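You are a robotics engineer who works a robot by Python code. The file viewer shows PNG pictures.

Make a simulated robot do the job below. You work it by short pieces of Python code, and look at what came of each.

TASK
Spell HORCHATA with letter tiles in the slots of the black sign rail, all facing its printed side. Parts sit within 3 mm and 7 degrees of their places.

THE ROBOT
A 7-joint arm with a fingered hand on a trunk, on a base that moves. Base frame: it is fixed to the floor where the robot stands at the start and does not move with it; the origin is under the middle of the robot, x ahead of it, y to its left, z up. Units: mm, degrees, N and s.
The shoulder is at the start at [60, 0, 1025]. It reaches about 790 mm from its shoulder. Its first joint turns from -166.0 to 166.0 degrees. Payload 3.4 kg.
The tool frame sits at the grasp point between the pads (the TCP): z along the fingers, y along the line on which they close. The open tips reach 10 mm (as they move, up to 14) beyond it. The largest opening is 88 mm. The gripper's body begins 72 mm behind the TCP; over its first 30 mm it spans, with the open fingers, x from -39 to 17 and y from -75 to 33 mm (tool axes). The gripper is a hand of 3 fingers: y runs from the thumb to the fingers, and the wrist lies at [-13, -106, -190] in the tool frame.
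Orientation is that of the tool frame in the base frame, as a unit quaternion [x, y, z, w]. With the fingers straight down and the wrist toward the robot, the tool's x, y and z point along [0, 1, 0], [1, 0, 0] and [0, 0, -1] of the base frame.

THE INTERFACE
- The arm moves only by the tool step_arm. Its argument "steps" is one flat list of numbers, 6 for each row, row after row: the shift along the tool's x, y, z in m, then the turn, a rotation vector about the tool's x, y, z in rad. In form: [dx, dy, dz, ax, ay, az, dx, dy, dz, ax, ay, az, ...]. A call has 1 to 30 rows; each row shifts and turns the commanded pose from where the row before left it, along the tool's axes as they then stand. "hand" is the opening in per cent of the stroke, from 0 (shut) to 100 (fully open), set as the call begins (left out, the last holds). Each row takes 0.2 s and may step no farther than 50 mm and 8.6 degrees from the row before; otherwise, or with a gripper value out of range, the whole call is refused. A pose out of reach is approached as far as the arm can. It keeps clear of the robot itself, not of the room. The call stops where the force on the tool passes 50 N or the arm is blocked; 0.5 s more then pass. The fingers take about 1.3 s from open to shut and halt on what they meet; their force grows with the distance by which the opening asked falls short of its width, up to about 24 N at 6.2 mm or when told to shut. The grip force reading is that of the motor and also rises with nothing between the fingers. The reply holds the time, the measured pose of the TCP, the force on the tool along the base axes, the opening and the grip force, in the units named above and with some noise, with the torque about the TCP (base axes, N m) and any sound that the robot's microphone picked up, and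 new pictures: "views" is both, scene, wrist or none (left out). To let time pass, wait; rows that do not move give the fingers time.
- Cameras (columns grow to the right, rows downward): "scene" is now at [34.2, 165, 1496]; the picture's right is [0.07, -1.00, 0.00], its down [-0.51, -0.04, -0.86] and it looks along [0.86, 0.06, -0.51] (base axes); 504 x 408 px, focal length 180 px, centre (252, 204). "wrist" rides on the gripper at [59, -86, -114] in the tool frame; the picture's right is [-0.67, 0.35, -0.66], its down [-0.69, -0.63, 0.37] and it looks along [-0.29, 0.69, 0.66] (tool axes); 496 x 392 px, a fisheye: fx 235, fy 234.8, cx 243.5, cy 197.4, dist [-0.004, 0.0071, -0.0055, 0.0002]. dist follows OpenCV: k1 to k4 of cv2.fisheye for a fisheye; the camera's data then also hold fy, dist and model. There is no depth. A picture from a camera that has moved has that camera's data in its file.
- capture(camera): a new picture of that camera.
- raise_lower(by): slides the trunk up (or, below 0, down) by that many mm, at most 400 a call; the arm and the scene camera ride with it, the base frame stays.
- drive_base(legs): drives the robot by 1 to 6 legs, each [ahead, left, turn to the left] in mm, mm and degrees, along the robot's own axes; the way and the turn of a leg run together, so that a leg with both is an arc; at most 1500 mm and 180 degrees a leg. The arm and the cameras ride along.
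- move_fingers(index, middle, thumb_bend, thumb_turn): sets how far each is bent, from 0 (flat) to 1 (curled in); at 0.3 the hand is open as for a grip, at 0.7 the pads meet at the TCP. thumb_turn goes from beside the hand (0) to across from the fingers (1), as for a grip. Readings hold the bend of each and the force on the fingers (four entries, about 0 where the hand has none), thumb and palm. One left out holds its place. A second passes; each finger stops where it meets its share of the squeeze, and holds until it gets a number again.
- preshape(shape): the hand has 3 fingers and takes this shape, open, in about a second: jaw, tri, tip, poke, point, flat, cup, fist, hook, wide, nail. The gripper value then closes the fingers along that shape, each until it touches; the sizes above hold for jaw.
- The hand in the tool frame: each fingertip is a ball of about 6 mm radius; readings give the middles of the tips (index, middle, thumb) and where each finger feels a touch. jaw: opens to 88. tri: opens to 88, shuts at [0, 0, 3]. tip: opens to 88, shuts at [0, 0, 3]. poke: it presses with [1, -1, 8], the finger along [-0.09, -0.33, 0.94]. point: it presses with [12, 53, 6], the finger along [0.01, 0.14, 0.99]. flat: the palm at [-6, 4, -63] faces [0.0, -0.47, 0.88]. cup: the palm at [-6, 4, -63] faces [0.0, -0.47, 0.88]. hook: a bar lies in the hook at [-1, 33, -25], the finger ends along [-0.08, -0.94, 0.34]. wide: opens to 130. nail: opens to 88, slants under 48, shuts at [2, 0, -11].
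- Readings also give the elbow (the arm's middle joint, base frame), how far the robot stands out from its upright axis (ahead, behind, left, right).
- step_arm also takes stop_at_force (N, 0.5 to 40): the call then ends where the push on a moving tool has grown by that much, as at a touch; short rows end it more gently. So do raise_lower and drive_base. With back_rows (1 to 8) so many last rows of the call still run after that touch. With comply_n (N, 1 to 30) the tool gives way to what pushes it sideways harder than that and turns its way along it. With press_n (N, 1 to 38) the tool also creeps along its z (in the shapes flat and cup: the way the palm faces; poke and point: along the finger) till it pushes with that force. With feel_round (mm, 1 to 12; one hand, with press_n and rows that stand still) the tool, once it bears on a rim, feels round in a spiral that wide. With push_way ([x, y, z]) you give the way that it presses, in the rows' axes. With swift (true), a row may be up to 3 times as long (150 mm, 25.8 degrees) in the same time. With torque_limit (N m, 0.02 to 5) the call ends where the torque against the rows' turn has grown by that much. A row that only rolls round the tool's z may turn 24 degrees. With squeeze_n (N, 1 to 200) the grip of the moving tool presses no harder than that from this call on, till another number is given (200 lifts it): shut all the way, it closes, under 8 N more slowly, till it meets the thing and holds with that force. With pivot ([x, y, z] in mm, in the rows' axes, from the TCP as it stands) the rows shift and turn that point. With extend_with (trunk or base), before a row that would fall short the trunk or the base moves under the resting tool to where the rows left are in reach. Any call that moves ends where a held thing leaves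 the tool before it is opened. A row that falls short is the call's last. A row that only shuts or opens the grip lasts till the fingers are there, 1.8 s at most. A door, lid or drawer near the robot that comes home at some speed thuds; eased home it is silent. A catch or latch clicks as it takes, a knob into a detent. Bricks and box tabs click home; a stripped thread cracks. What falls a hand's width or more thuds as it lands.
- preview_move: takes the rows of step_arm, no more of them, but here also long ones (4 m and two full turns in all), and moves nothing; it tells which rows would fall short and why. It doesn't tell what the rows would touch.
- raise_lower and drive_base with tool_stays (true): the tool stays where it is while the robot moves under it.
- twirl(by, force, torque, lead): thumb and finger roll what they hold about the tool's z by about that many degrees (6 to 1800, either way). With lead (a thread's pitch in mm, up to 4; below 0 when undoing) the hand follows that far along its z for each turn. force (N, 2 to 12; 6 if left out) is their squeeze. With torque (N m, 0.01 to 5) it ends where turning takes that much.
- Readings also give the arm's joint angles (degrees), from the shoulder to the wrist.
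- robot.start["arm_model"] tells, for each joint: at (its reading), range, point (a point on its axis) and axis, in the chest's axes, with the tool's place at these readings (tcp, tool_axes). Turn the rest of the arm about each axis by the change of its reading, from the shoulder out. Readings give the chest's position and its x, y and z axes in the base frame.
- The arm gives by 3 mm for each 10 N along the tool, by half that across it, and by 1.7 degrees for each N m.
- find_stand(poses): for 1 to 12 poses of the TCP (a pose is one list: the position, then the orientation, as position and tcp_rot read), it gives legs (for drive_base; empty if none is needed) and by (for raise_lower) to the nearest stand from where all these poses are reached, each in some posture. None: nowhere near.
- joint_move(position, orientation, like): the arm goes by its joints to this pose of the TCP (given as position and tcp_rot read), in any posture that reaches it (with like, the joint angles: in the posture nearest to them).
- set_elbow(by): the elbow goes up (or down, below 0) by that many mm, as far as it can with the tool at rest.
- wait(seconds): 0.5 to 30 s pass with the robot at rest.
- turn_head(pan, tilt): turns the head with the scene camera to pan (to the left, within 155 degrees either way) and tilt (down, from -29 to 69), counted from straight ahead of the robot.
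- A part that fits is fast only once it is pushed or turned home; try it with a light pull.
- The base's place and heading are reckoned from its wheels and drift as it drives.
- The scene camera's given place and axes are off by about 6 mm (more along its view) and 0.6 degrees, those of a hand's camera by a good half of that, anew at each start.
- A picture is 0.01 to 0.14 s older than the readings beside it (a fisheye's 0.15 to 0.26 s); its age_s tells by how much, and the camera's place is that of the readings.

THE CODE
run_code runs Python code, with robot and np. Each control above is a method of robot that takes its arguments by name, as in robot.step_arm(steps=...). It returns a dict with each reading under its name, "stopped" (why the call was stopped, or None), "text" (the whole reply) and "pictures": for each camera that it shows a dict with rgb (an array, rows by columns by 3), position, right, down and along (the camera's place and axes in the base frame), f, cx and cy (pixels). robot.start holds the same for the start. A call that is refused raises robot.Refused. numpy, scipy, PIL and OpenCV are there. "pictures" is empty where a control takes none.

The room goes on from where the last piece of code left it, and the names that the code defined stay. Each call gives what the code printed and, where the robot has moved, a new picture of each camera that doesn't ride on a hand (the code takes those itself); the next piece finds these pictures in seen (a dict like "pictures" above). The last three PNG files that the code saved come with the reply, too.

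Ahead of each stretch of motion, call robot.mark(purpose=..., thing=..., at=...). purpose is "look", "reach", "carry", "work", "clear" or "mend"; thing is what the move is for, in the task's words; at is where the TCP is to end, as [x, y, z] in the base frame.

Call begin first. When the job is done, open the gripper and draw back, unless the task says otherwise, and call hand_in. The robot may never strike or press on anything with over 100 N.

Request:
begin()

```text
The code runs in /workdir/runs/start0.
t: 0.0
position: [445.0, -230.8, 1146.3]
tcp_rot: [0.707, 0.707, 0.0, 0.0]
wrist_force: [0.2, -0.4, 0.5]
torque: [-0.02, -0.01, 0.0]
width: 87.6
grip_force: 0.0
shape: jaw
bend: [0.3, 0.3, 0.3, 0.97]
finger forces: [0.0, 0.1, 0.1, 0.0, 0.0, 0.0]
fingertips: [[5.6, 48.2, 1.8], [-9.2, 50.5, 2.5], [0.3, -49.2, 0.8]]
joint angles: [29.3, 6.7, -12.9, 79.3, 27.5, 67.1, -46.5]
elbow: [113.1, -36.6, 1279.5]
trunk travel left (down, up): [-498.0, 92.0]
robot x, y, heading: [0.3, -0.5, -0.1]
stands out: [510.0, 245.0, 239.0, 293.0]
chest position: [-1.3, 0.9, 1024.9]
chest axes: [[1.0, 0.0, 0.0004], [0.0, 1.0, -0.0002], [-0.0004, 0.0002, 1.0]]
head pan, tilt: [4.0, 30.9]
at 0 s; pictures: scene
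```

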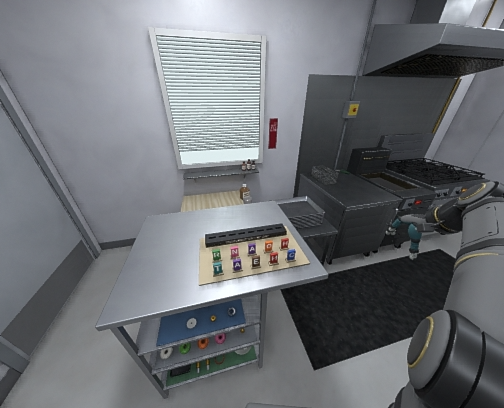

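```python
from PIL import Image
import cv2, json
print(robot.start.keys())
for k,v in robot.start.items():
    if k not in('pictures','text'): print(k,v)
p=robot.start['pictures']['scene']
print({k:v for k,v in p.items() if k!='rgb'})
def crop(rgb,x0,y0,x1,y1,s,name,interp=cv2.INTER_CUBIC):
    im=cv2.resize(np.ascontiguousarray(rgb[y0:y1,x0:x1]),None,fx=s,fy=s,interpolation=interp)
    Image.fromarray(im).save(name)
crop(p['rgb'],185,210,325,295,8,'a.png')
c=robot.capture(camera='wrist')
w=c['pictures']['wrist']
print({k:v for k,v in w.items() if k!='rgb'})
crop(w['rgb'],0,0,496,392,2,'w.png')
```

```text
dict_keys(['stopped', 'text', 't', 'position', 'tcp_rot', 'wrist_force', 'torque', 'width', 'grip_force', 'shape', 'bend', 'finger forces', 'fingertips', 'joint angles', 'elbow', 'trunk travel left (down, up)', 'robot x, y, heading', 'stands out', 'chest position', 'chest axes', 'head pan, tilt', 'pictures', 'arm_model'])
stopped None
t 0.0
position [445.0, -230.8, 1146.3]
tcp_rot [0.707, 0.707, 0.0, 0.0]
wrist_force [0.2, -0.4, 0.5]
torque [-0.02, -0.01, 0.0]
width 87.6
grip_force 0.0
shape jaw
bend [0.3, 0.3, 0.3, 0.97]
finger forces [0.0, 0.1, 0.1, 0.0, 0.0, 0.0]
fingertips [[5.6, 48.2, 1.8], [-9.2, 50.5, 2.5], [0.3, -49.2, 0.8]]
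joint angles [29.3, 6.7, -12.9, 79.3, 27.5, 67.1, -46.5]
elbow [113.1, -36.6, 1279.5]
trunk travel left (down, up) [-498.0, 92.0]
robot x, y, heading [0.3, -0.5, -0.1]
stands out [510.0, 245.0, 239.0, 293.0]
chest position [-1.3, 0.9, 1024.9]
chest axes [[1.0, 0.0, 0.0004], [0.0, 1.0, -0.0002], [-0.0004, 0.0002, 1.0]]
head pan, tilt [4.0, 30.9]
arm_model {'at': [29.35, 6.75, -12.92, 79.34, 27.46, 67.13, -46.51], 'range': [[-164.0, 164.0], [-84.0, 118.0], [-147.0, 147.0], [2.0, 147.0], [-164.0, 164.0], [-115.0, 115.0], [-172.0, 172.0]], 'point': [[60.4, -0.2, -153.2], [60.5, -0.2, 0.3], [68.5, -4.7, 77.9], [112.4, -38.2, 255.0], [184.8, -102.3, 296.1], [341.2, -243.5, 311.1], [383.3, -243.5, 255.1]], 'axis': [[-0.0004, 0.0002, -1.0], [0.4901, 0.8717, 0.0], [0.1028, -0.0578, 0.993], [0.6713, 0.7407, -0.0264], [0.7404, -0.6684, 0.0707], [0.5796, 0.6882, 0.4364], [0.6014, 0.0001, -0.799]], 'slides': [False, False, False, False, False, False, False], 'tcp': [447.0, -230.8, 121.2], 'tool_axes': [[0.0, 1.0, 0.0001], [1.0, 0.0, -0.0005], [-0.0005, 0.0001, -1.0]]}
{'position': array([  34.2,  165. , 1496. ]), 'right': array([ 7.020e-02, -9.975e-01,  2.000e-04]), 'down': array([-0.5121, -0.0362, -0.8581]), 'along': array([ 0.856 ,  0.0601, -0.5134]), 'f': 180.1, 'cx': 252.0, 'cy': 204.0, 'age_s': 0.036}
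{'position': array([ 360.8, -171.4, 1260.4]), 'right': array([ 0.3471, -0.6702,  0.6561]), 'down': array([-0.6302, -0.6846, -0.366 ]), 'along': array([ 0.6945, -0.2864, -0.66  ]), 'f': 235.0, 'cx': 243.5, 'cy': 197.4, 'fy': 234.8, 'dist': array([-0.004 ,  0.0071, -0.0055,  0.0002]), 'model': 'fisheye', 'age_s': 0.189}
at 0 s; pictures: a.png, w.png
```

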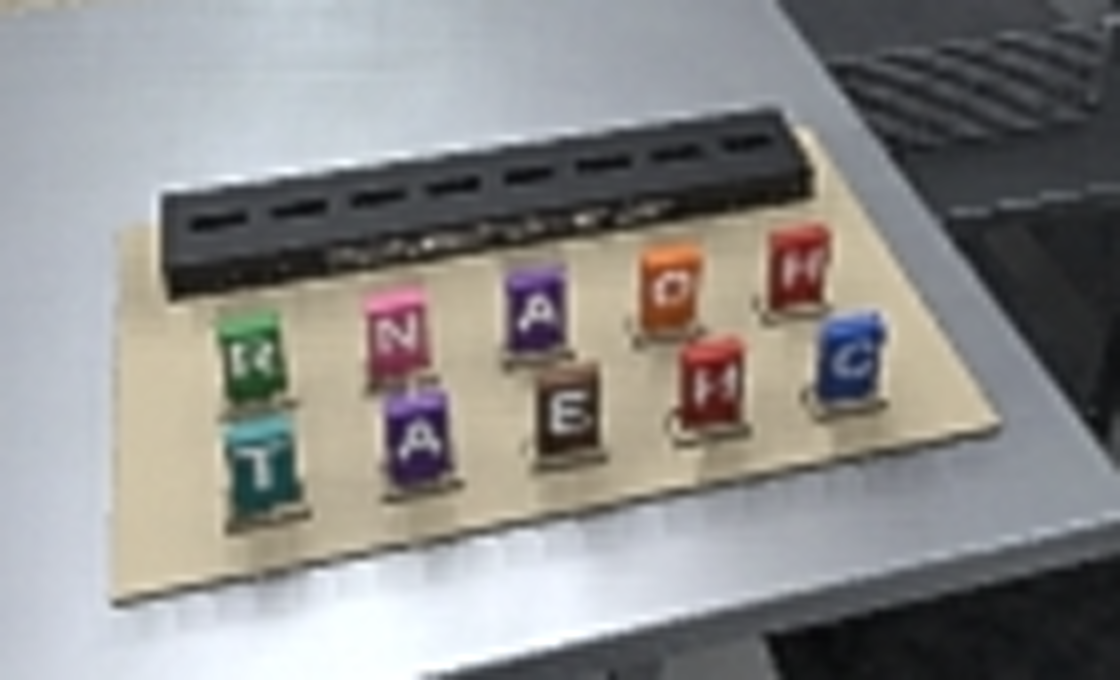

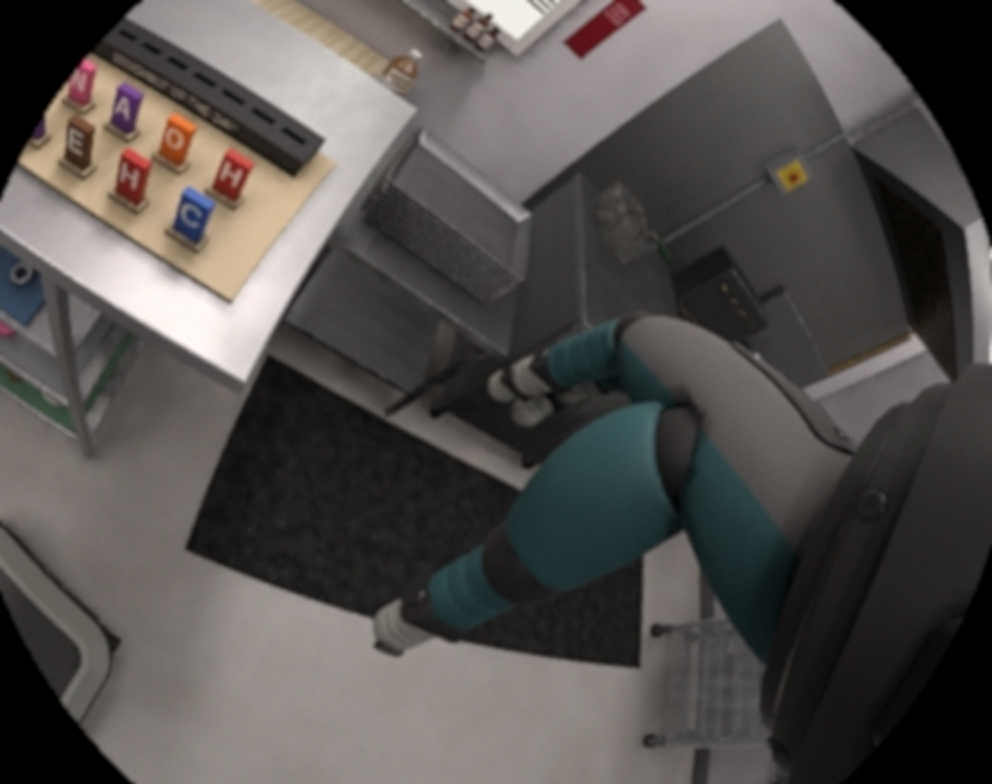

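```python
from scipy.spatial.transform import Rotation as Rot
def cap(cam,n=6):
    ims=[];ps=[]
    for i in range(n):
        c=robot.capture(camera=cam); q=c['pictures'][cam]; ims.append(q['rgb'].astype(np.float32)); ps.append(q)
    o=dict(ps[-1]); o['rgb']=np.clip(np.mean(ims,0),0,255).astype(np.uint8)
    for k in('position','right','down','along'): o[k]=np.mean([x[k] for x in ps],0)
    o['reading']={k:v for k,v in c.items() if k not in('pictures','text')}
    return o
def ray(p,u,v):
    if p.get('model')=='fisheye':
        x=(u-p['cx'])/p['f'];y=(v-p['cy'])/p['fy'];td=np.hypot(x,y);t=td;k=p['dist']
        for i in range(10): t=td/(1+k[0]*t**2+k[1]*t**4+k[2]*t**6+k[3]*t**8)
        s=np.sin(t)/max(td,1e-9); d=np.array([x*s,y*s,np.cos(t)])
    else:
        d=np.array([(u-p['cx'])/p['f'],(v-p['cy'])/p['f'],1.])
    d=d[0]*p['right']+d[1]*p['down']+d[2]*p['along']
    return d/np.linalg.norm(d)
def proj(p,X):
    X=np.asarray(X,float)-p['position']
    x=X@p['right'];y=X@p['down'];z=X@p['along']
    if p.get('model')=='fisheye':
        r=np.hypot(x,y);t=np.arctan2(r,z);k=p['dist'];td=t*(1+k[0]*t**2+k[1]*t**4+k[2]*t**6+k[3]*t**8)
        return np.stack([p['cx']+p['f']*td*x/r,p['cy']+p['fy']*td*y/r],-1)
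    return np.stack([p['cx']+p['f']*x/z,p['cy']+p['f']*y/z],-1)
def onz(p,u,v,z):
    d=ray(p,u,v);return p['position']+d*(z-p['position'][2])/d[2]
def tri(obs):
    A=np.zeros((3,3));b=np.zeros(3)
    for p,u,v in obs:
        d=ray(p,u,v);M=np.eye(3)-np.outer(d,d);A+=M;b+=M@p['position']
    X=np.linalg.solve(A,b)
    return X,[np.round(proj(p,X)-[u,v],1) for p,u,v in obs]
S0=cap('scene',8);W0=cap('wrist',8)
print(S0['reading'])
crop(S0['rgb'],185,210,325,295,8,'a.png',cv2.INTER_LANCZOS4)
crop(W0['rgb'],0,0,215,200,5,'w.png',cv2.INTER_LANCZOS4)
```

```text
{'stopped': None, 'taken': ''}
at 0 s; pictures: a.png, w.png
```

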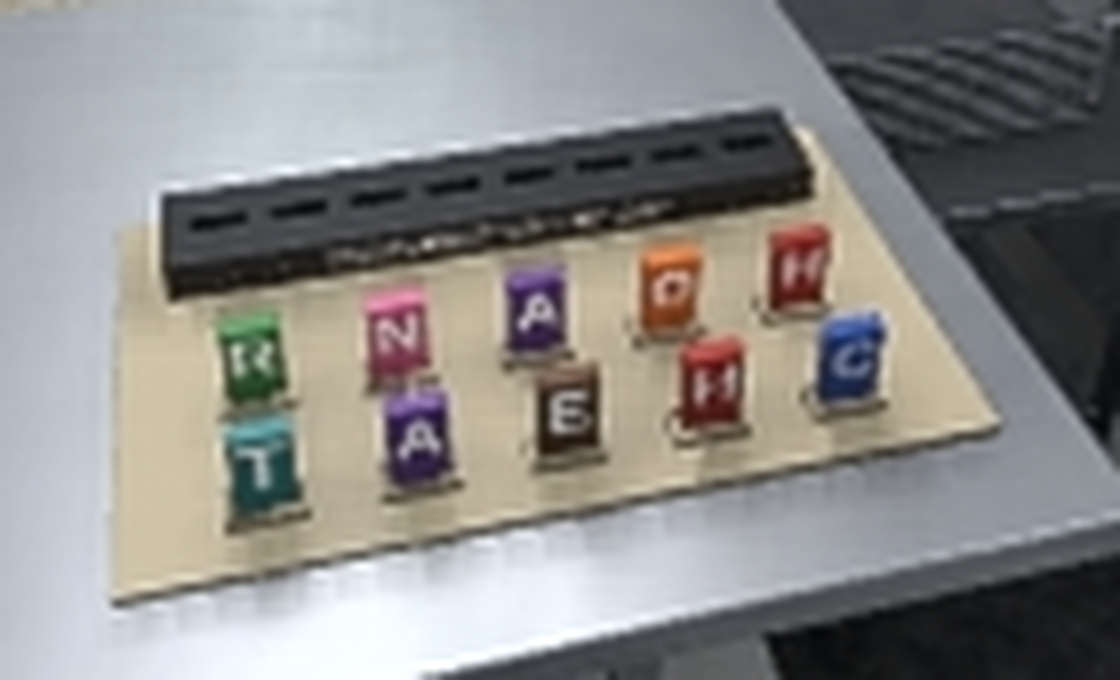

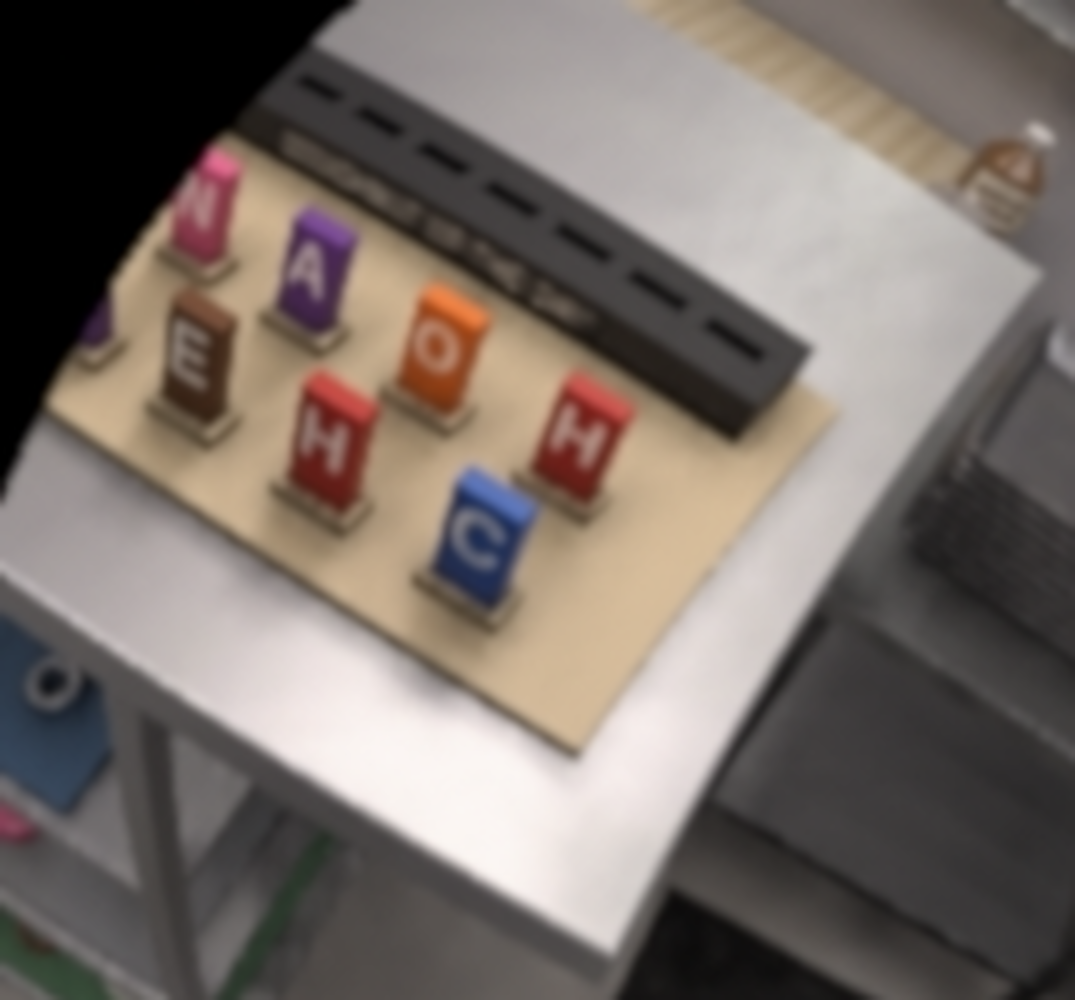

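```python
sc=lambda X,Y:(S0,185+X/8,210+Y/8)
wc=lambda X,Y:(W0,X/5-.5,Y/5-.5)
pts={'boardFR':((1000,425),(578,750)),'boardBR':((810,127),(838,408)),'railBR':((779,108),(814,348)),'railFRtop':((811,168),(752,412)),'railFRbot':((810,196),(736,442)),
's8':((747,144),(735,343)),'s7':((677,153),(659,291)),'s6':((604,163),(585,242)),'s5':((529,175),(513,199)),'s4':((454,185),(444,158)),'s3':((378,197),(380,120)),'s2':((299,208),(319,88)),
'Ctop':((853,322),(498,494)),'H1top':((800,233),(601,395)),'H2top':((714,349),(343,393)),'Otop':((671,253),(455,304)),'A1top':((535,271),(328,226)),'Etop':((569,371),(206,307)),
'Cl':((852,361),(477,540)),'Ol':((671,288),(435,350)),'El':((569,412),(190,355))}
for k,(a,b) in pts.items():
    X,r=tri([sc(*a),wc(*b)]);print(k,X.round(1),r)
```

```text
boardFR [614.4 -55.  853.7] [array([-0.4, -1.1]), array([-1.1,  2.2])]
boardBR [878.6  25.5 859.5] [array([ 0.1, -1.3]), array([-2. ,  1.9])]
railBR [861.1  51.3 889. ] [array([ 0.1, -1.4]), array([-2.3,  2.1])]
railFRtop [802.   34.3 881. ] [array([-0., -1.]), array([-1.5,  1.6])]
railFRbot [801.   33.1 859.1] [array([-0. , -1.2]), array([-1.7,  1.9])]
s8 [824.1  75.7 884.1] [array([ 0. , -1.4]), array([-2.1,  2.1])]
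s7 [807.4 123.8 886.9] [array([ 0. , -1.4]), array([-2.1,  2.1])]
s6 [792.2 172.6 888.2] [array([ 0. , -1.4]), array([-2.1,  2.2])]
s5 [777.8 221.7 887.1] [array([ 0. , -1.5]), array([-2.1,  2.2])]
s4 [761.7 269.7 888.7] [array([ 0. , -1.4]), array([-1.9,  2.1])]
s3 [745.6 317.  890. ] [array([ 0. , -1.5]), array([-2. ,  2.3])]
s2 [731.  365.5 889.6] [array([ 0. , -1.4]), array([-1.8,  2.1])]
Ctop [624.1  32.2 917.4] [array([-0.2, -1.1]), array([-1.4,  2.1])]
H1top [697.2  54.4 917.3] [array([-0.1, -1.3]), array([-1.9,  2.3])]
H2top [599.2 109.4 918.7] [array([-0.2, -1.4]), array([-1.7,  2.6])]
Otop [670.7 131.4 920.2] [array([-0.1, -1.2]), array([-1.7,  2.2])]
A1top [649.3 209.1 919.9] [array([-0.1, -1.1]), array([-1.4,  1.8])]
Etop [575.2 186.2 920.6] [array([-0.2, -1.2]), array([-1.4,  2.2])]
Cl [618.9  31.  894. ] [array([-0.3, -1.2]), array([-1.5,  2.4])]
Ol [666.6 130.4 896.3] [array([-0.1, -1.2]), array([-1.6,  2.1])]
El [569.3 185.9 897.4] [array([-0.2, -1.4]), array([-1.6,  2.5])]
at 0 s; pictures: none, as the robot has not moved
```

```python
for nm,(u,v) in {'FL':(96,326),'FR':(328,275),'BR':(275,201),'BL':(149,216)}.items(): print(nm,onz(S0,u,v,853).round())
print('leg foot L',onz(S0,165,396,0).round(),'R',onz(S0,261,366,0).round())
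for z in (200,300,400): print(z,onz(S0,250,404,z).round(),onz(S0,320,407,z).round(), onz(W0,55,325,z).round())
tl={'R':(250,322),'N':(396,296),'A1':(535,271),'O':(671,253),'H1':(800,233),'T':(260,432),'A2':(415,399),'E':(569,371),'H2':(714,349),'C':(853,322)}
T0={k:onz(*sc(*v),919) for k,v in tl.items()}
sl=[(218,220),(299,208),(378,197),(454,185),(529,175),(604,163),(677,153),(747,144)]
L0=[onz(*sc(*v),887) for v in sl]
d=L0[0]-L0[-1];yaw0=np.degrees(np.arctan2(-d[0],d[1]));print(yaw0,np.linalg.norm(d)/7)
n=np.array([np.cos(np.radians(yaw0)),np.sin(np.radians(yaw0)),0]);t=np.array([-n[1],n[0],0])
for k,v in T0.items(): print(k,v.round(),round(v@n),round(v@t))
for v in L0: print(v.round(),round(v@n),round(v@t))
Rdown=Rot.from_matrix(np.array([[0,1,0],[1,0,0],[0,0,-1]]).T)
def Rg(yaw): return Rot.from_euler('z',yaw,degrees=True)*Rdown
q=list(Rg(yaw0).as_quat())
poses=[list(T0[k]+[0,0,-10])+q for k in('R','T','H1','C')]+[list(L0[i]+[0,0,z])+q for i in(0,7) for z in (30,110)]+[list(T0[k]+[0,0,90])+q for k in('T','C')]
poses=[[float(x) for x in p] for p in poses]
print(robot.find_stand(poses=poses)['text'])
Image.fromarray(cv2.resize(S0['rgb'],None,fx=2.5,fy=2.5,interpolation=cv2.INTER_CUBIC)).save('a.png')
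```

```text
FL [297. 693. 853.]
FR [ 550. -118.  853.]
BR [1160.   79.  853.]
BL [915. 873. 853.]
leg foot L [323. 692.   0.] R [498. 139.   0.]
200 [287. 192. 200.] [ 301. -148.  200.] [ 214. -194.  200.]
300 [268. 190. 300.] [ 281. -124.  300.] [ 228. -191.  300.]
400 [248. 188. 400.] [ 260. -100.  400.] [ 242. -189.  400.]
16.579914519794023 50.021062495195906
R [593. 361. 919.] 671 176
N [618. 284. 919.] 674 96
A1 [643. 208. 919.] 676 16
O [664. 131. 919.] 673 -64
H1 [686.  55. 919.] 673 -143
T [519. 338. 919.] 594 175
A2 [546. 263. 919.] 598 96
E [570. 185. 919.] 599 15
H2 [591. 109. 919.] 597 -64
C [616.  32. 919.] 600 -145
[709. 412. 887.] 797 193
[723. 364. 887.] 797 143
[737. 316. 887.] 797 92
[752. 269. 887.] 798 43
[766. 221. 887.] 797 -7
[782. 172. 887.] 798 -58
[796. 124. 887.] 798 -108
[808.  77. 887.] 797 -157
legs: [[225.0, 75.0, 0.0], [0.0, 0.0, 15.0]]
by: 0.0
at 0 s; pictures: scene, a.png
```

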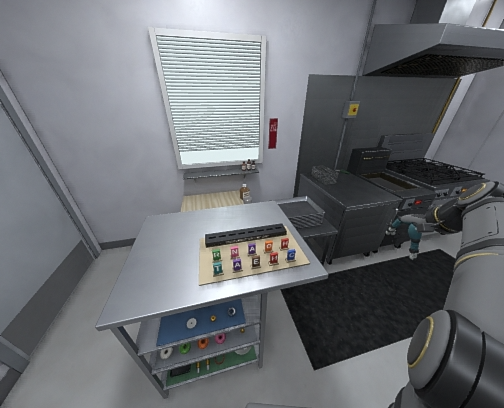

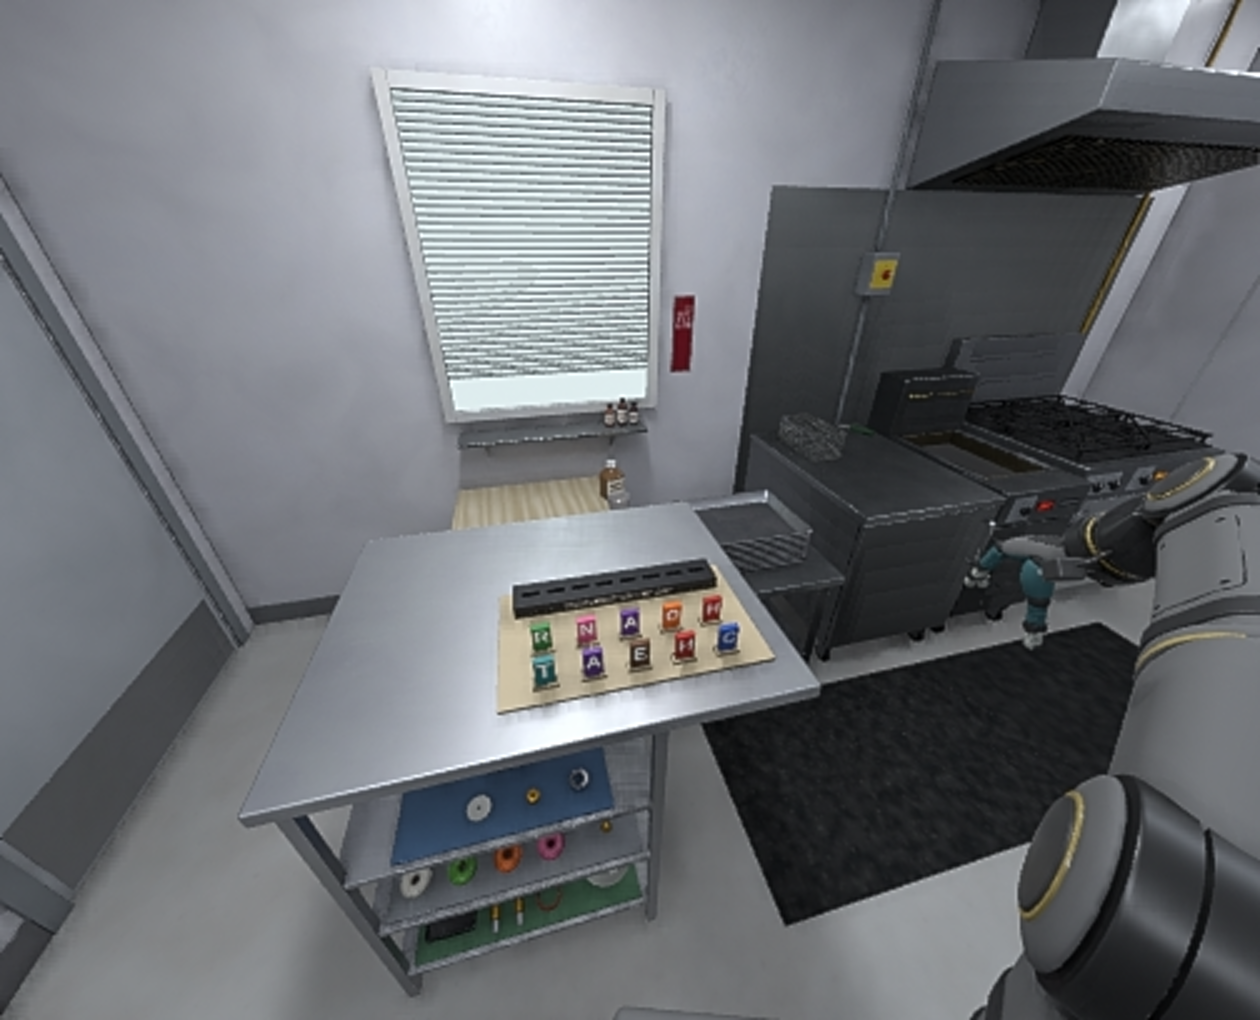

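```python
def show(r,keys=('t','stopped','position','tcp_rot','wrist_force','torque','width','grip_force','finger forces','fingertips','joint angles','elbow','robot x, y, heading')):
    print({k:r.get(k) for k in keys})
robot.mark(purpose='reach',thing='letter tile H',at=[667,-29,1146])
r=robot.drive_base(legs=[[182,36,17]])
print(r['text'])
S1=cap('scene',6);W1=cap('wrist',6);W1['r']=r
crop(W1['rgb'],0,0,496,392,2,'w.png')
crop(S1['rgb'],190,240,400,360,6,'a.png',cv2.INTER_LANCZOS4)
```

```text
t: 1.6
position: [670.2, -30.2, 1146.6]
tcp_rot: [0.598, 0.802, 0.0, 0.001]
wrist_force: [0.2, -1.0, 0.2]
torque: [-0.02, 0.0, 0.02]
width: 87.7
grip_force: 0.1
shape: jaw
bend: [0.3, 0.3, 0.3, 0.97]
finger forces: [0.1, 0.1, 0.0, 0.1, 0.0, 0.0]
fingertips: [[5.6, 48.2, 1.8], [-9.2, 50.5, 2.5], [0.3, -49.2, 0.8]]
joint angles: [29.4, 6.8, -12.9, 79.3, 27.5, 67.1, -46.5]
elbow: [297.8, 59.9, 1279.1]
trunk travel left (down, up): [-498.0, 92.0]
robot x, y, heading: [177.5, 62.1, 16.5]
stands out: [509.0, 274.0, 263.0, 293.0]
chest position: [178.0, 62.8, 1023.8]
chest axes: [[0.9582, 0.286, 0.0011], [-0.286, 0.9582, 0.0001], [-0.001, -0.0004, 1.0]]
head pan, tilt: [4.0, 30.9]
at 2 s; pictures: scene, w.png, a.png
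```

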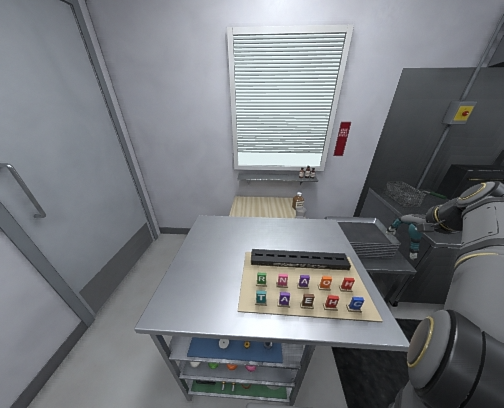

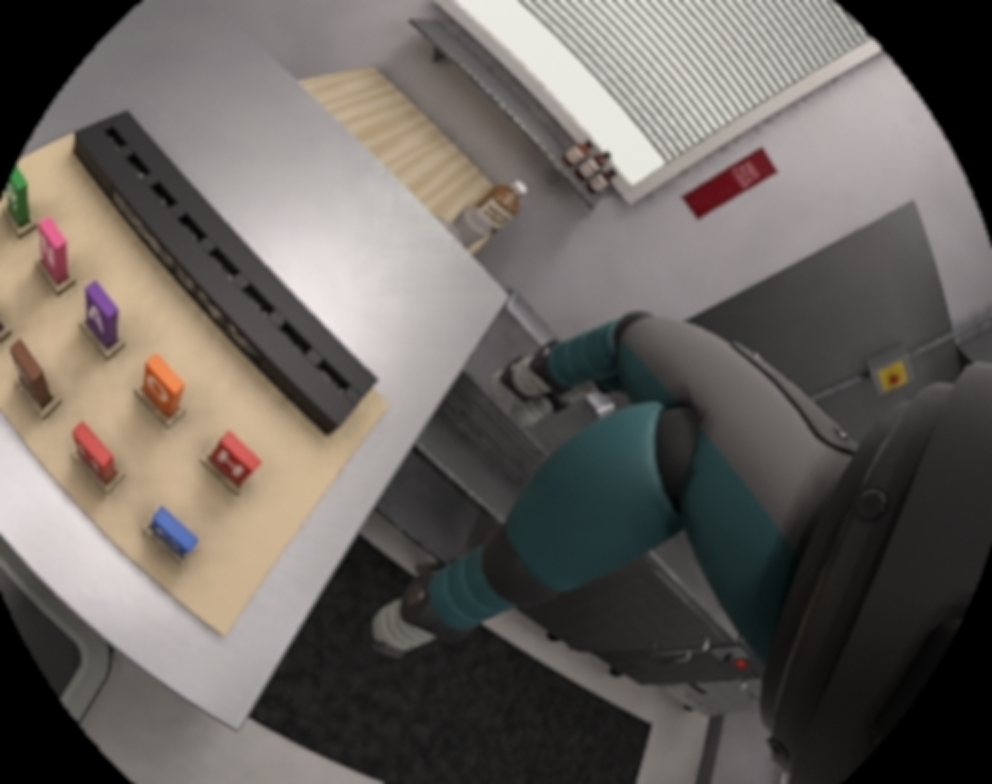

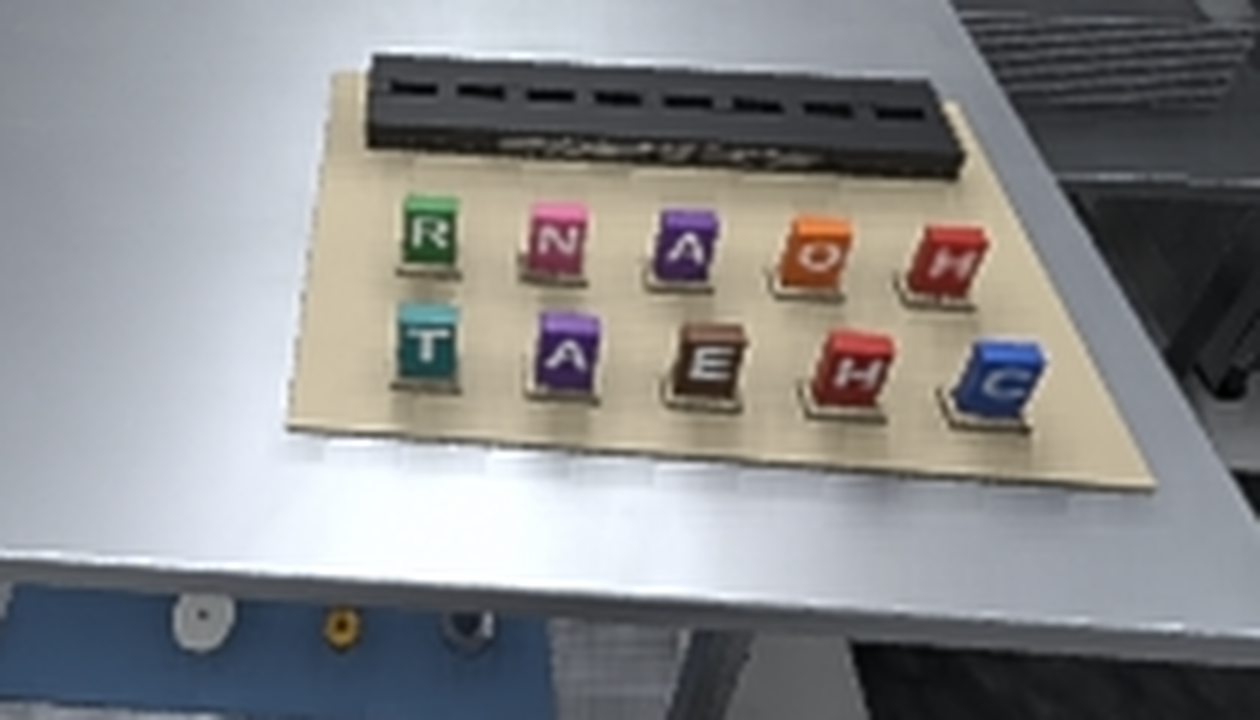

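```python
def rect(p,center,nrm_yaw,w,h,res,z=None):
    # top-down rectified view: up = n, right = -t
    n_=np.array([np.cos(np.radians(nrm_yaw)),np.sin(np.radians(nrm_yaw)),0]);t_=np.array([-n_[1],n_[0],0])
    a=(np.arange(int(w/res))+.5)*res-w/2;b=(np.arange(int(h/res))+.5)*res-h/2
    A,B=np.meshgrid(a,b)
    X=np.array(center)[None,None]-A[...,None]*t_-B[...,None]*n_
    uv=proj(p,X).astype(np.float32)
    if p.get('model')!='fisheye': uv-=.5
    return cv2.remap(p['rgb'],uv[...,0],uv[...,1],cv2.INTER_CUBIC)
def gam(im,g=0.6): return (255*(im/255.)**g).astype(np.uint8)
Image.fromarray(gam(rect(W1,797*n+18*t+[0,0,887],yaw0,460,120,0.35))).save('a.png')
crop(gam(W1['rgb'],.8),0,140,200,330,6,'w.png',cv2.INTER_LANCZOS4)
crop(gam(W1['rgb'],.6),20,45,200,225,6,'b.png',cv2.INTER_LANCZOS4)
```

```text
at 2 s; pictures: a.png, w.png, b.png
```

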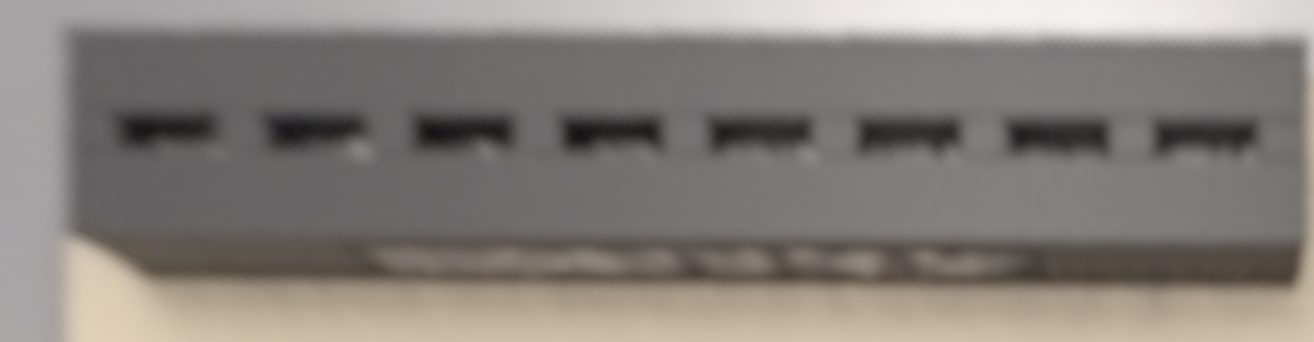

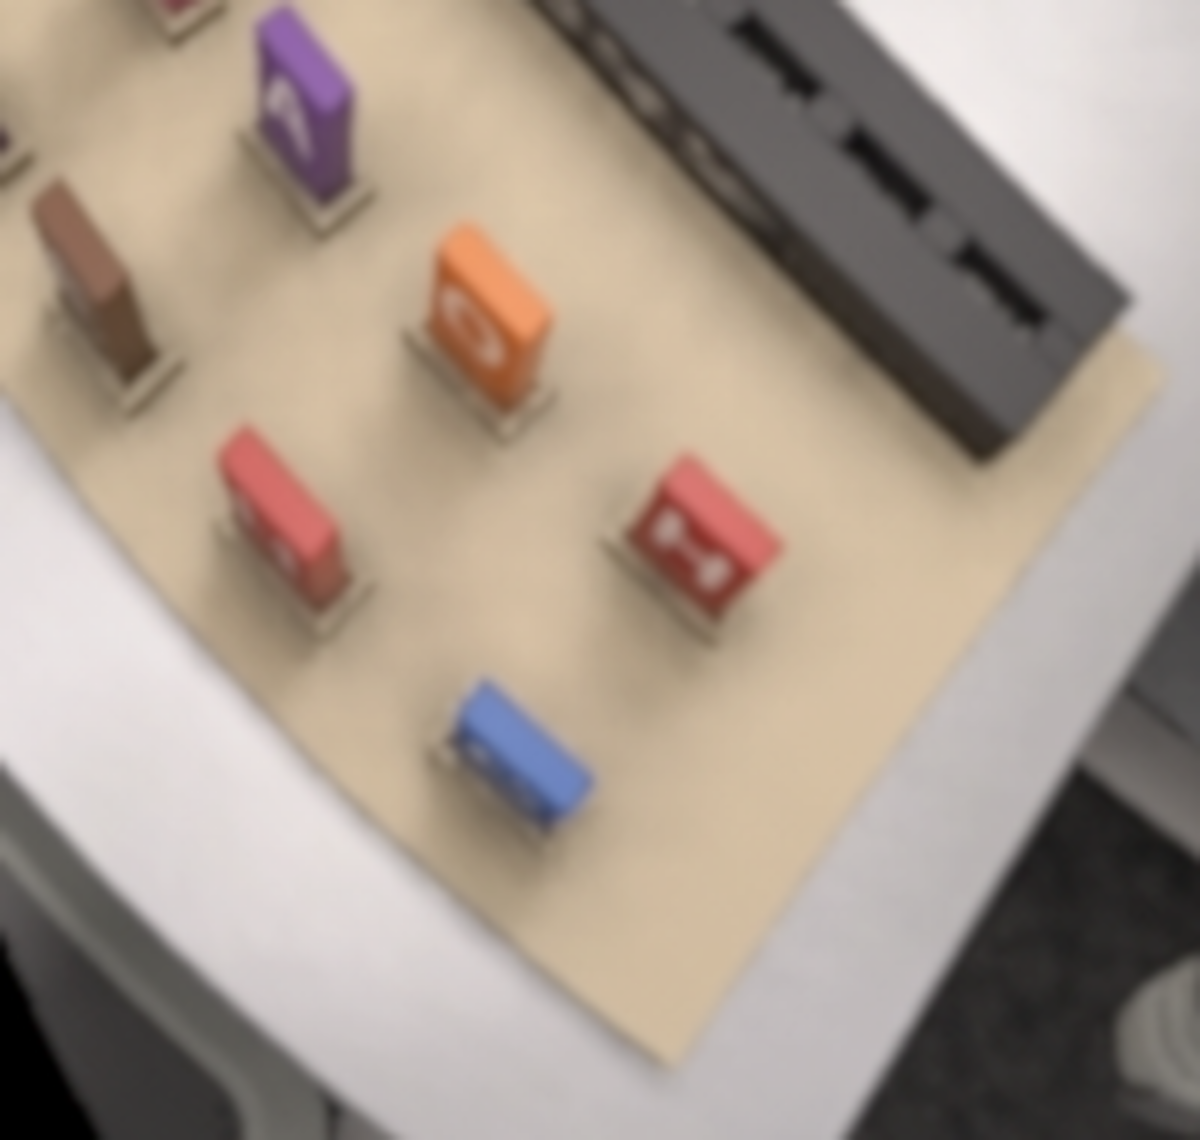

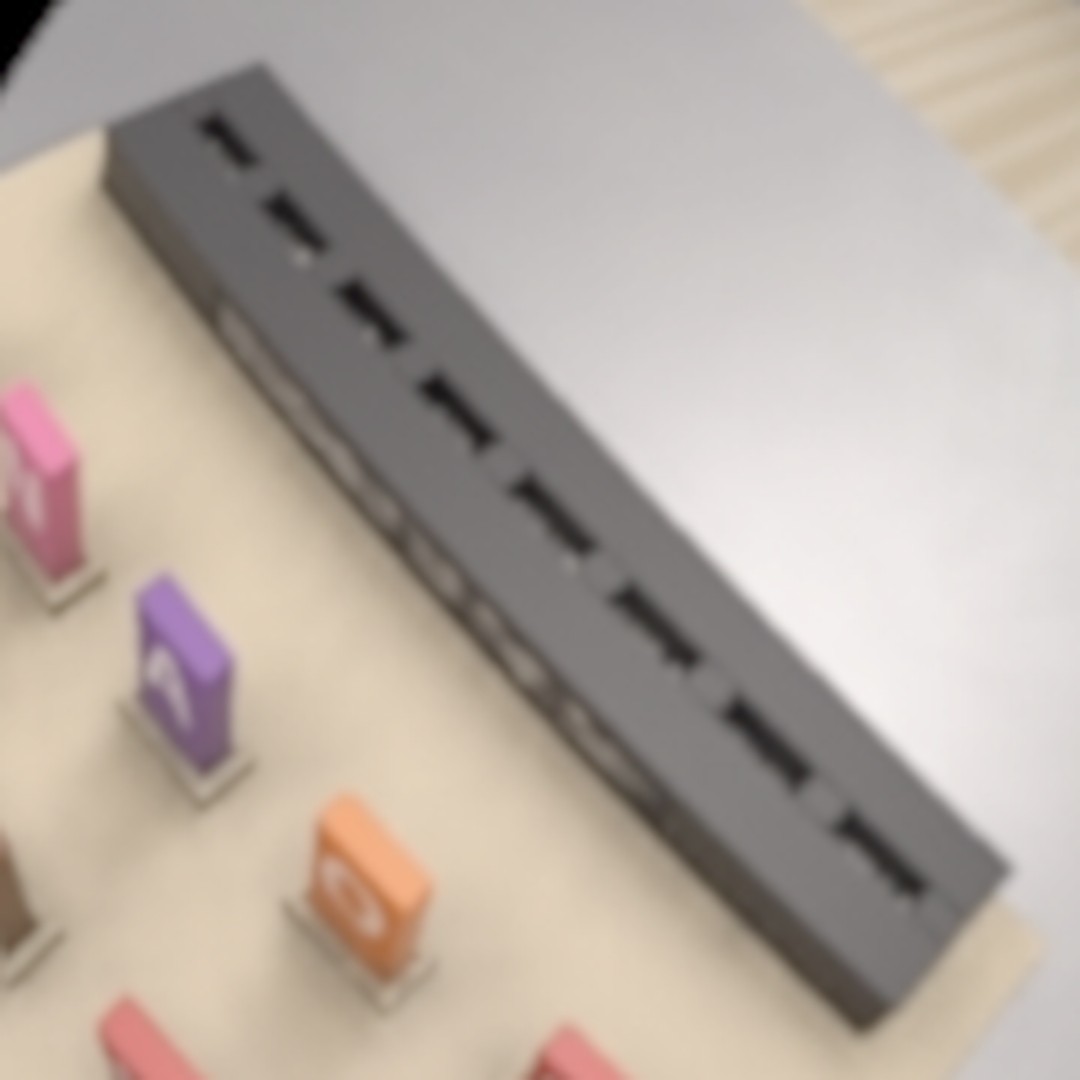

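```python
wc=lambda X,Y:(W1,X/6-.5,140+Y/6-.5)
sc=lambda X,Y:(S1,190+X/6,240+Y/6)
def nt(X): X=np.asarray(X);return np.round([X@n,X@t,X[2]],1)
for k,(a,b) in {'H1':((957,233),(722,514)),'C':((1010,350),(525,748)),'O':((822,223),(494,280)),'H2':((864,341),(279,494)),'A1':((690,216),(305,58)),'E':((715,332),(83,240)),'s8':((900,112),(1002,289)),'bFR':((1156,486),(675,1066))}.items():
    X,res=tri([sc(*a),wc(*b)]);print(k,nt(X),res)
for c_ in [(686,453),(785,548),(757,575),(660,482)]: print(nt(onz(*wc(*c_),919)))
for i in range(4):
    q=robot.capture(camera='wrist')['pictures']['wrist'];print(q['position'],q['right'],q['along'],q['age_s'])
```

```text
H1 [ 679.5 -157.6  913.2] [array([0., 0.]), array([ 0. , -0.1])]
C [ 600.8 -156.4  916.6] [array([0.4, 0.3]), array([-0. , -0.9])]
O [678.3 -74.4 917.1] [array([-0. , -0.1]), array([-0. ,  0.2])]
H2 [600.4 -75.4 918.3] [array([-0., -0.]), array([-0. ,  0.1])]
A1 [677.9   7.  917.8] [array([-0.1, -0.3]), array([-0.2,  0.6])]
E [601.4   6.8 917.5] [array([-0.2, -0.3]), array([-0.2,  0.7])]
s8 [ 812.5 -175.6  878.4] [array([-0.2, -0.5]), array([-0.4,  1. ])]
bFR [ 565.8 -237.7  855.8] [array([0.4, 0.2]), array([-0.2, -0.7])]
[ 682.4 -140.8  919. ]
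[ 682.2 -175.3  919. ]
[ 671.6 -174.2  919. ]
[ 671.9 -140.9  919. ]
[5.7310e+02 1.0000e+00 1.2587e+03] [ 0.5243 -0.5418  0.6569] [ 0.7484 -0.0748 -0.659 ] 0.203
[5.7310e+02 1.0000e+00 1.2587e+03] [ 0.5243 -0.5418  0.6569] [ 0.7484 -0.0748 -0.659 ] 0.203
[5.7310e+02 1.0000e+00 1.2587e+03] [ 0.5243 -0.5418  0.6569] [ 0.7484 -0.0748 -0.659 ] 0.203
[5.7310e+02 1.0000e+00 1.2587e+03] [ 0.5243 -0.5418  0.6569] [ 0.7484 -0.0748 -0.659 ] 0.203
at 2 s; pictures: none, as the robot has not moved
```

```python
from scipy.interpolate import CubicSpline
yaw0=16.6
n=np.array([np.cos(np.radians(yaw0)),np.sin(np.radians(yaw0)),0]);t=np.array([-n[1],n[0],0]);ez=np.array([0,0,1.])
def P(a,b,z): return a*n+b*t+z*ez
cmd={'p':np.array([670.8,-31.,1146.]),'R':Rg(16.58)}
LOG=[]
def rows_from(poses,p0=None,R0=None):
    p=cmd['p'].copy() if p0 is None else p0;R=cmd['R'] if R0 is None else R0;out=[]
    for q,Q in poses:
        out+=list(R.inv().apply(q-p)/1000)+list((R.inv()*Q).as_rotvec());p=q;R=Q
    return [float(x) for x in out]
def path(way,R1=None,vmax=38,minrows=2,ease=True):
    # way: list of points after the current one; corners are rounded (Bezier through control points)
    pts=np.array([cmd['p']]+[np.array(w,float) for w in way]);R1=cmd['R'] if R1 is None else R1
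    s=np.linspace(0,1,400);b=np.repeat(pts[None],400,0)
    while b.shape[1]>1: b=b[:,:-1]*(1-s)[:,None,None]+b[:,1:]*s[:,None,None]
    b=b[:,0];L=np.r_[0,np.cumsum(np.linalg.norm(np.diff(b,axis=0),axis=1))]
    N=max(minrows,int(np.ceil(L[-1]*(1.5 if ease else 1)/vmax)))
    u=np.arange(1,N+1)/N
    if ease: u=3*u**2-2*u**3
    rv=(cmd['R'].inv()*R1).as_rotvec()
    return [(np.array([np.interp(x*L[-1],L,b[:,k]) for k in range(3)]),cmd['R']*Rot.from_rotvec(rv*x)) for x in u]
def run(poses,**kw):
    r=robot.step_arm(steps=rows_from(poses),**kw)
    if r['stopped'] is None: cmd['p'],cmd['R']=poses[-1][0].copy(),poses[-1][1]
    else:
        cmd['p']=np.array(r['position']);cmd['R']=Rot.from_quat(r['tcp_rot']);print('STOPPED',r['stopped'])
    LOG.append(r);return r
def st(r):
    R=Rot.from_quat(r['tcp_rot']);e=(R*Rg(yaw0).inv()).as_rotvec(degrees=True)
    F=np.array(r['wrist_force'])
    print('t',r['t'],'pos',nt(r['position']),'cmd',nt(cmd['p']),'rot(n,t,z)',nt(e),'F',nt(F),'Tq',r['torque'],'w',r['width'],'g',r['grip_force'],'ff',r['finger forces'],'tips',r['fingertips'],'J',r['joint angles'],r['stopped'])
V={}
def view(name,r,k=6):
    w=cap('wrist',k);w['r']=r;w['cmd']=(cmd['p'].copy(),cmd['R']);V[name]=w;return w
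W1['cmd']=(cmd['p'].copy(),cmd['R']);V['W1']=W1
hov=P(678,-157,962)
ps=path([P(665,-175,1040)])
print(robot.preview_move(steps=rows_from(ps+[(hov,cmd['R']),(P(678,-157,900),cmd['R']),(P(678,-157,1000),cmd['R']),(P(808,185,980),cmd['R']),(P(808,185,915),cmd['R']),(P(600,175,980),cmd['R']),(P(600,175,900),cmd['R']),(P(600,-157,900),cmd['R']),(P(810,-175,915),cmd['R'])]))['text'])
robot.mark(purpose='reach',thing='letter tile H',at=[float(x) for x in hov])
r=run(ps,hand=45);st(r)
w=view('h1a',r);crop(w['rgb'],0,0,496,392,2.5,'w.png')
```

```text
every row is in reach
fingertips at the last pose, as now bent (base frame): [[873.0, 83.0, 913.0], [878.0, 69.0, 912.0], [780.0, 50.0, 914.0]]
t 3.7 pos [ 665.9 -174.5 1040.5] cmd [ 665. -175. 1040.] rot(n,t,z) [ 0.  0. -0.] F [0.1 0.5 0. ] Tq [0.0, -0.02, 0.02] w 40.0 g 0.0 ff [0.0, 0.0, 0.0, 0.0, 0.0, 0.0] tips [[4.9, 25.5, 3.2], [-9.3, 25.8, 2.7], [0.3, -25.8, 2.7]] J [24.0, 5.8, -8.8, 99.7, 28.2, 45.6, -47.2] None
at 4 s; pictures: scene, w.png
```

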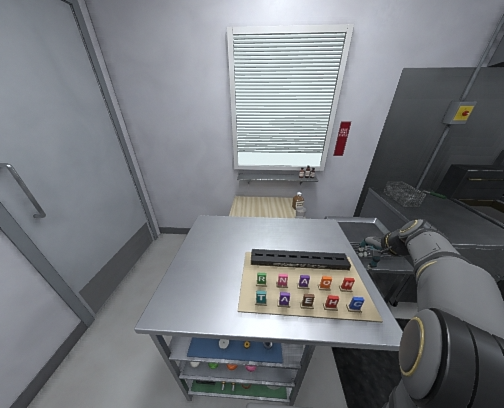

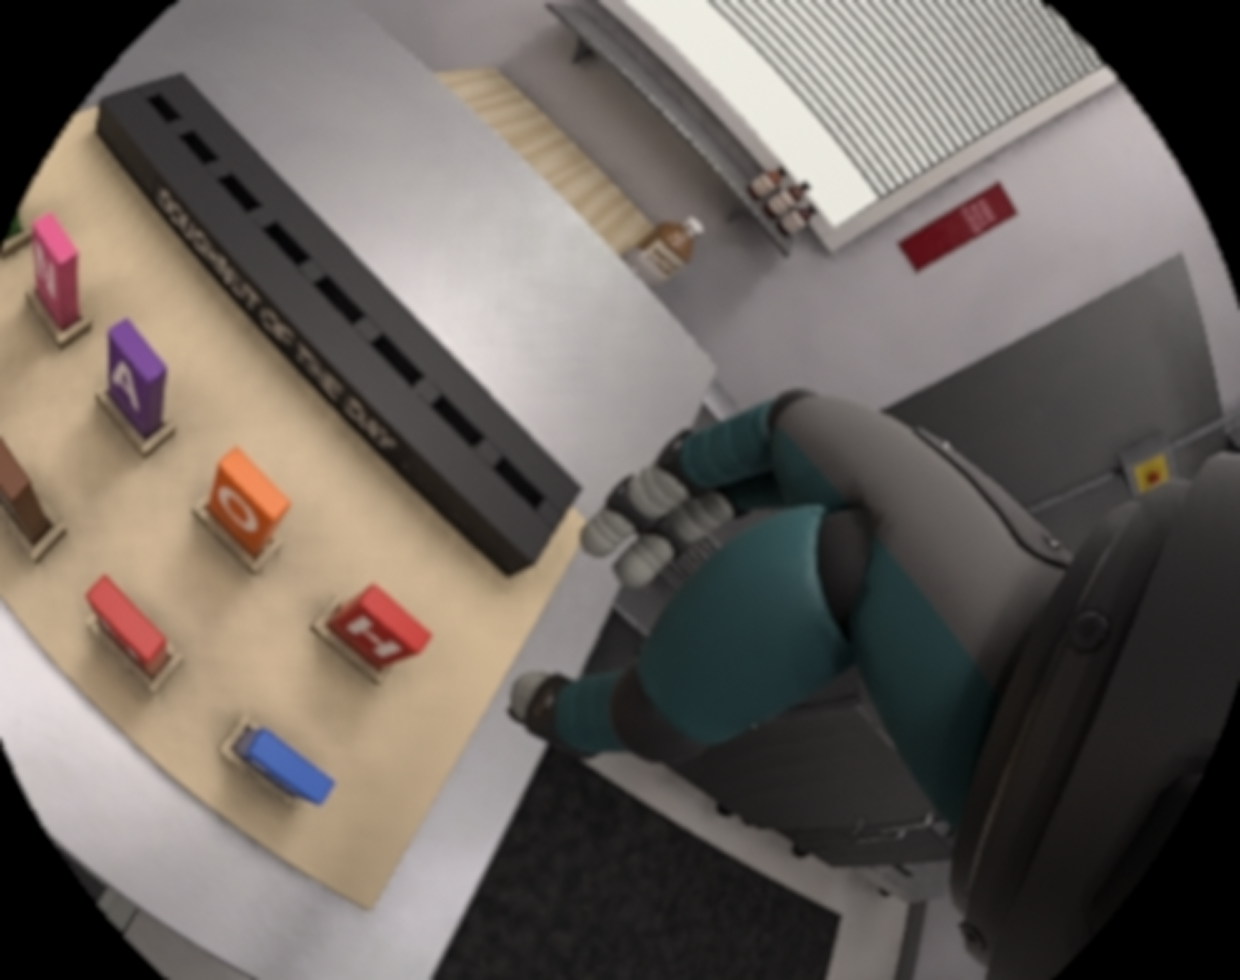

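```python
w=V['h1a']
print(nt(onz(w,394/2.5-.5,620/2.5-.5,917)), tri([(w,394/2.5-.5,620/2.5-.5),wc(722,514)]))
r=run(path([P(676,-160,1000),hov]));st(r)
w=view('h1b',r);crop(w['rgb'],0,0,496,392,2.5,'w.png')
crop(gam(w['rgb'],.8),110,140,310,320,6,'a.png',cv2.INTER_LANCZOS4)
```

```text
[ 680.1 -158.1  917. ] (array([694.94492419,  42.51958926, 919.18981599]), [array([-0.4,  0.8]), array([ 0.3, -0.6])])
t 5.1 pos [ 679.9 -158.8  961.2] cmd [ 678. -157.  962.] rot(n,t,z) [-0.2  0.  -0. ] F [-0.1 -1.1  0.5] Tq [-0.04, 0.02, -0.01] w 39.7 g 0.0 ff [0.0, 0.0, 0.0, 0.0, 0.0, 0.0] tips [[4.9, 25.5, 3.2], [-9.3, 25.8, 2.7], [0.3, -25.8, 2.7]] J [23.5, 11.3, -5.9, 108.1, 35.6, 32.2, -54.7] None
at 5 s; pictures: scene, w.png, a.png
```

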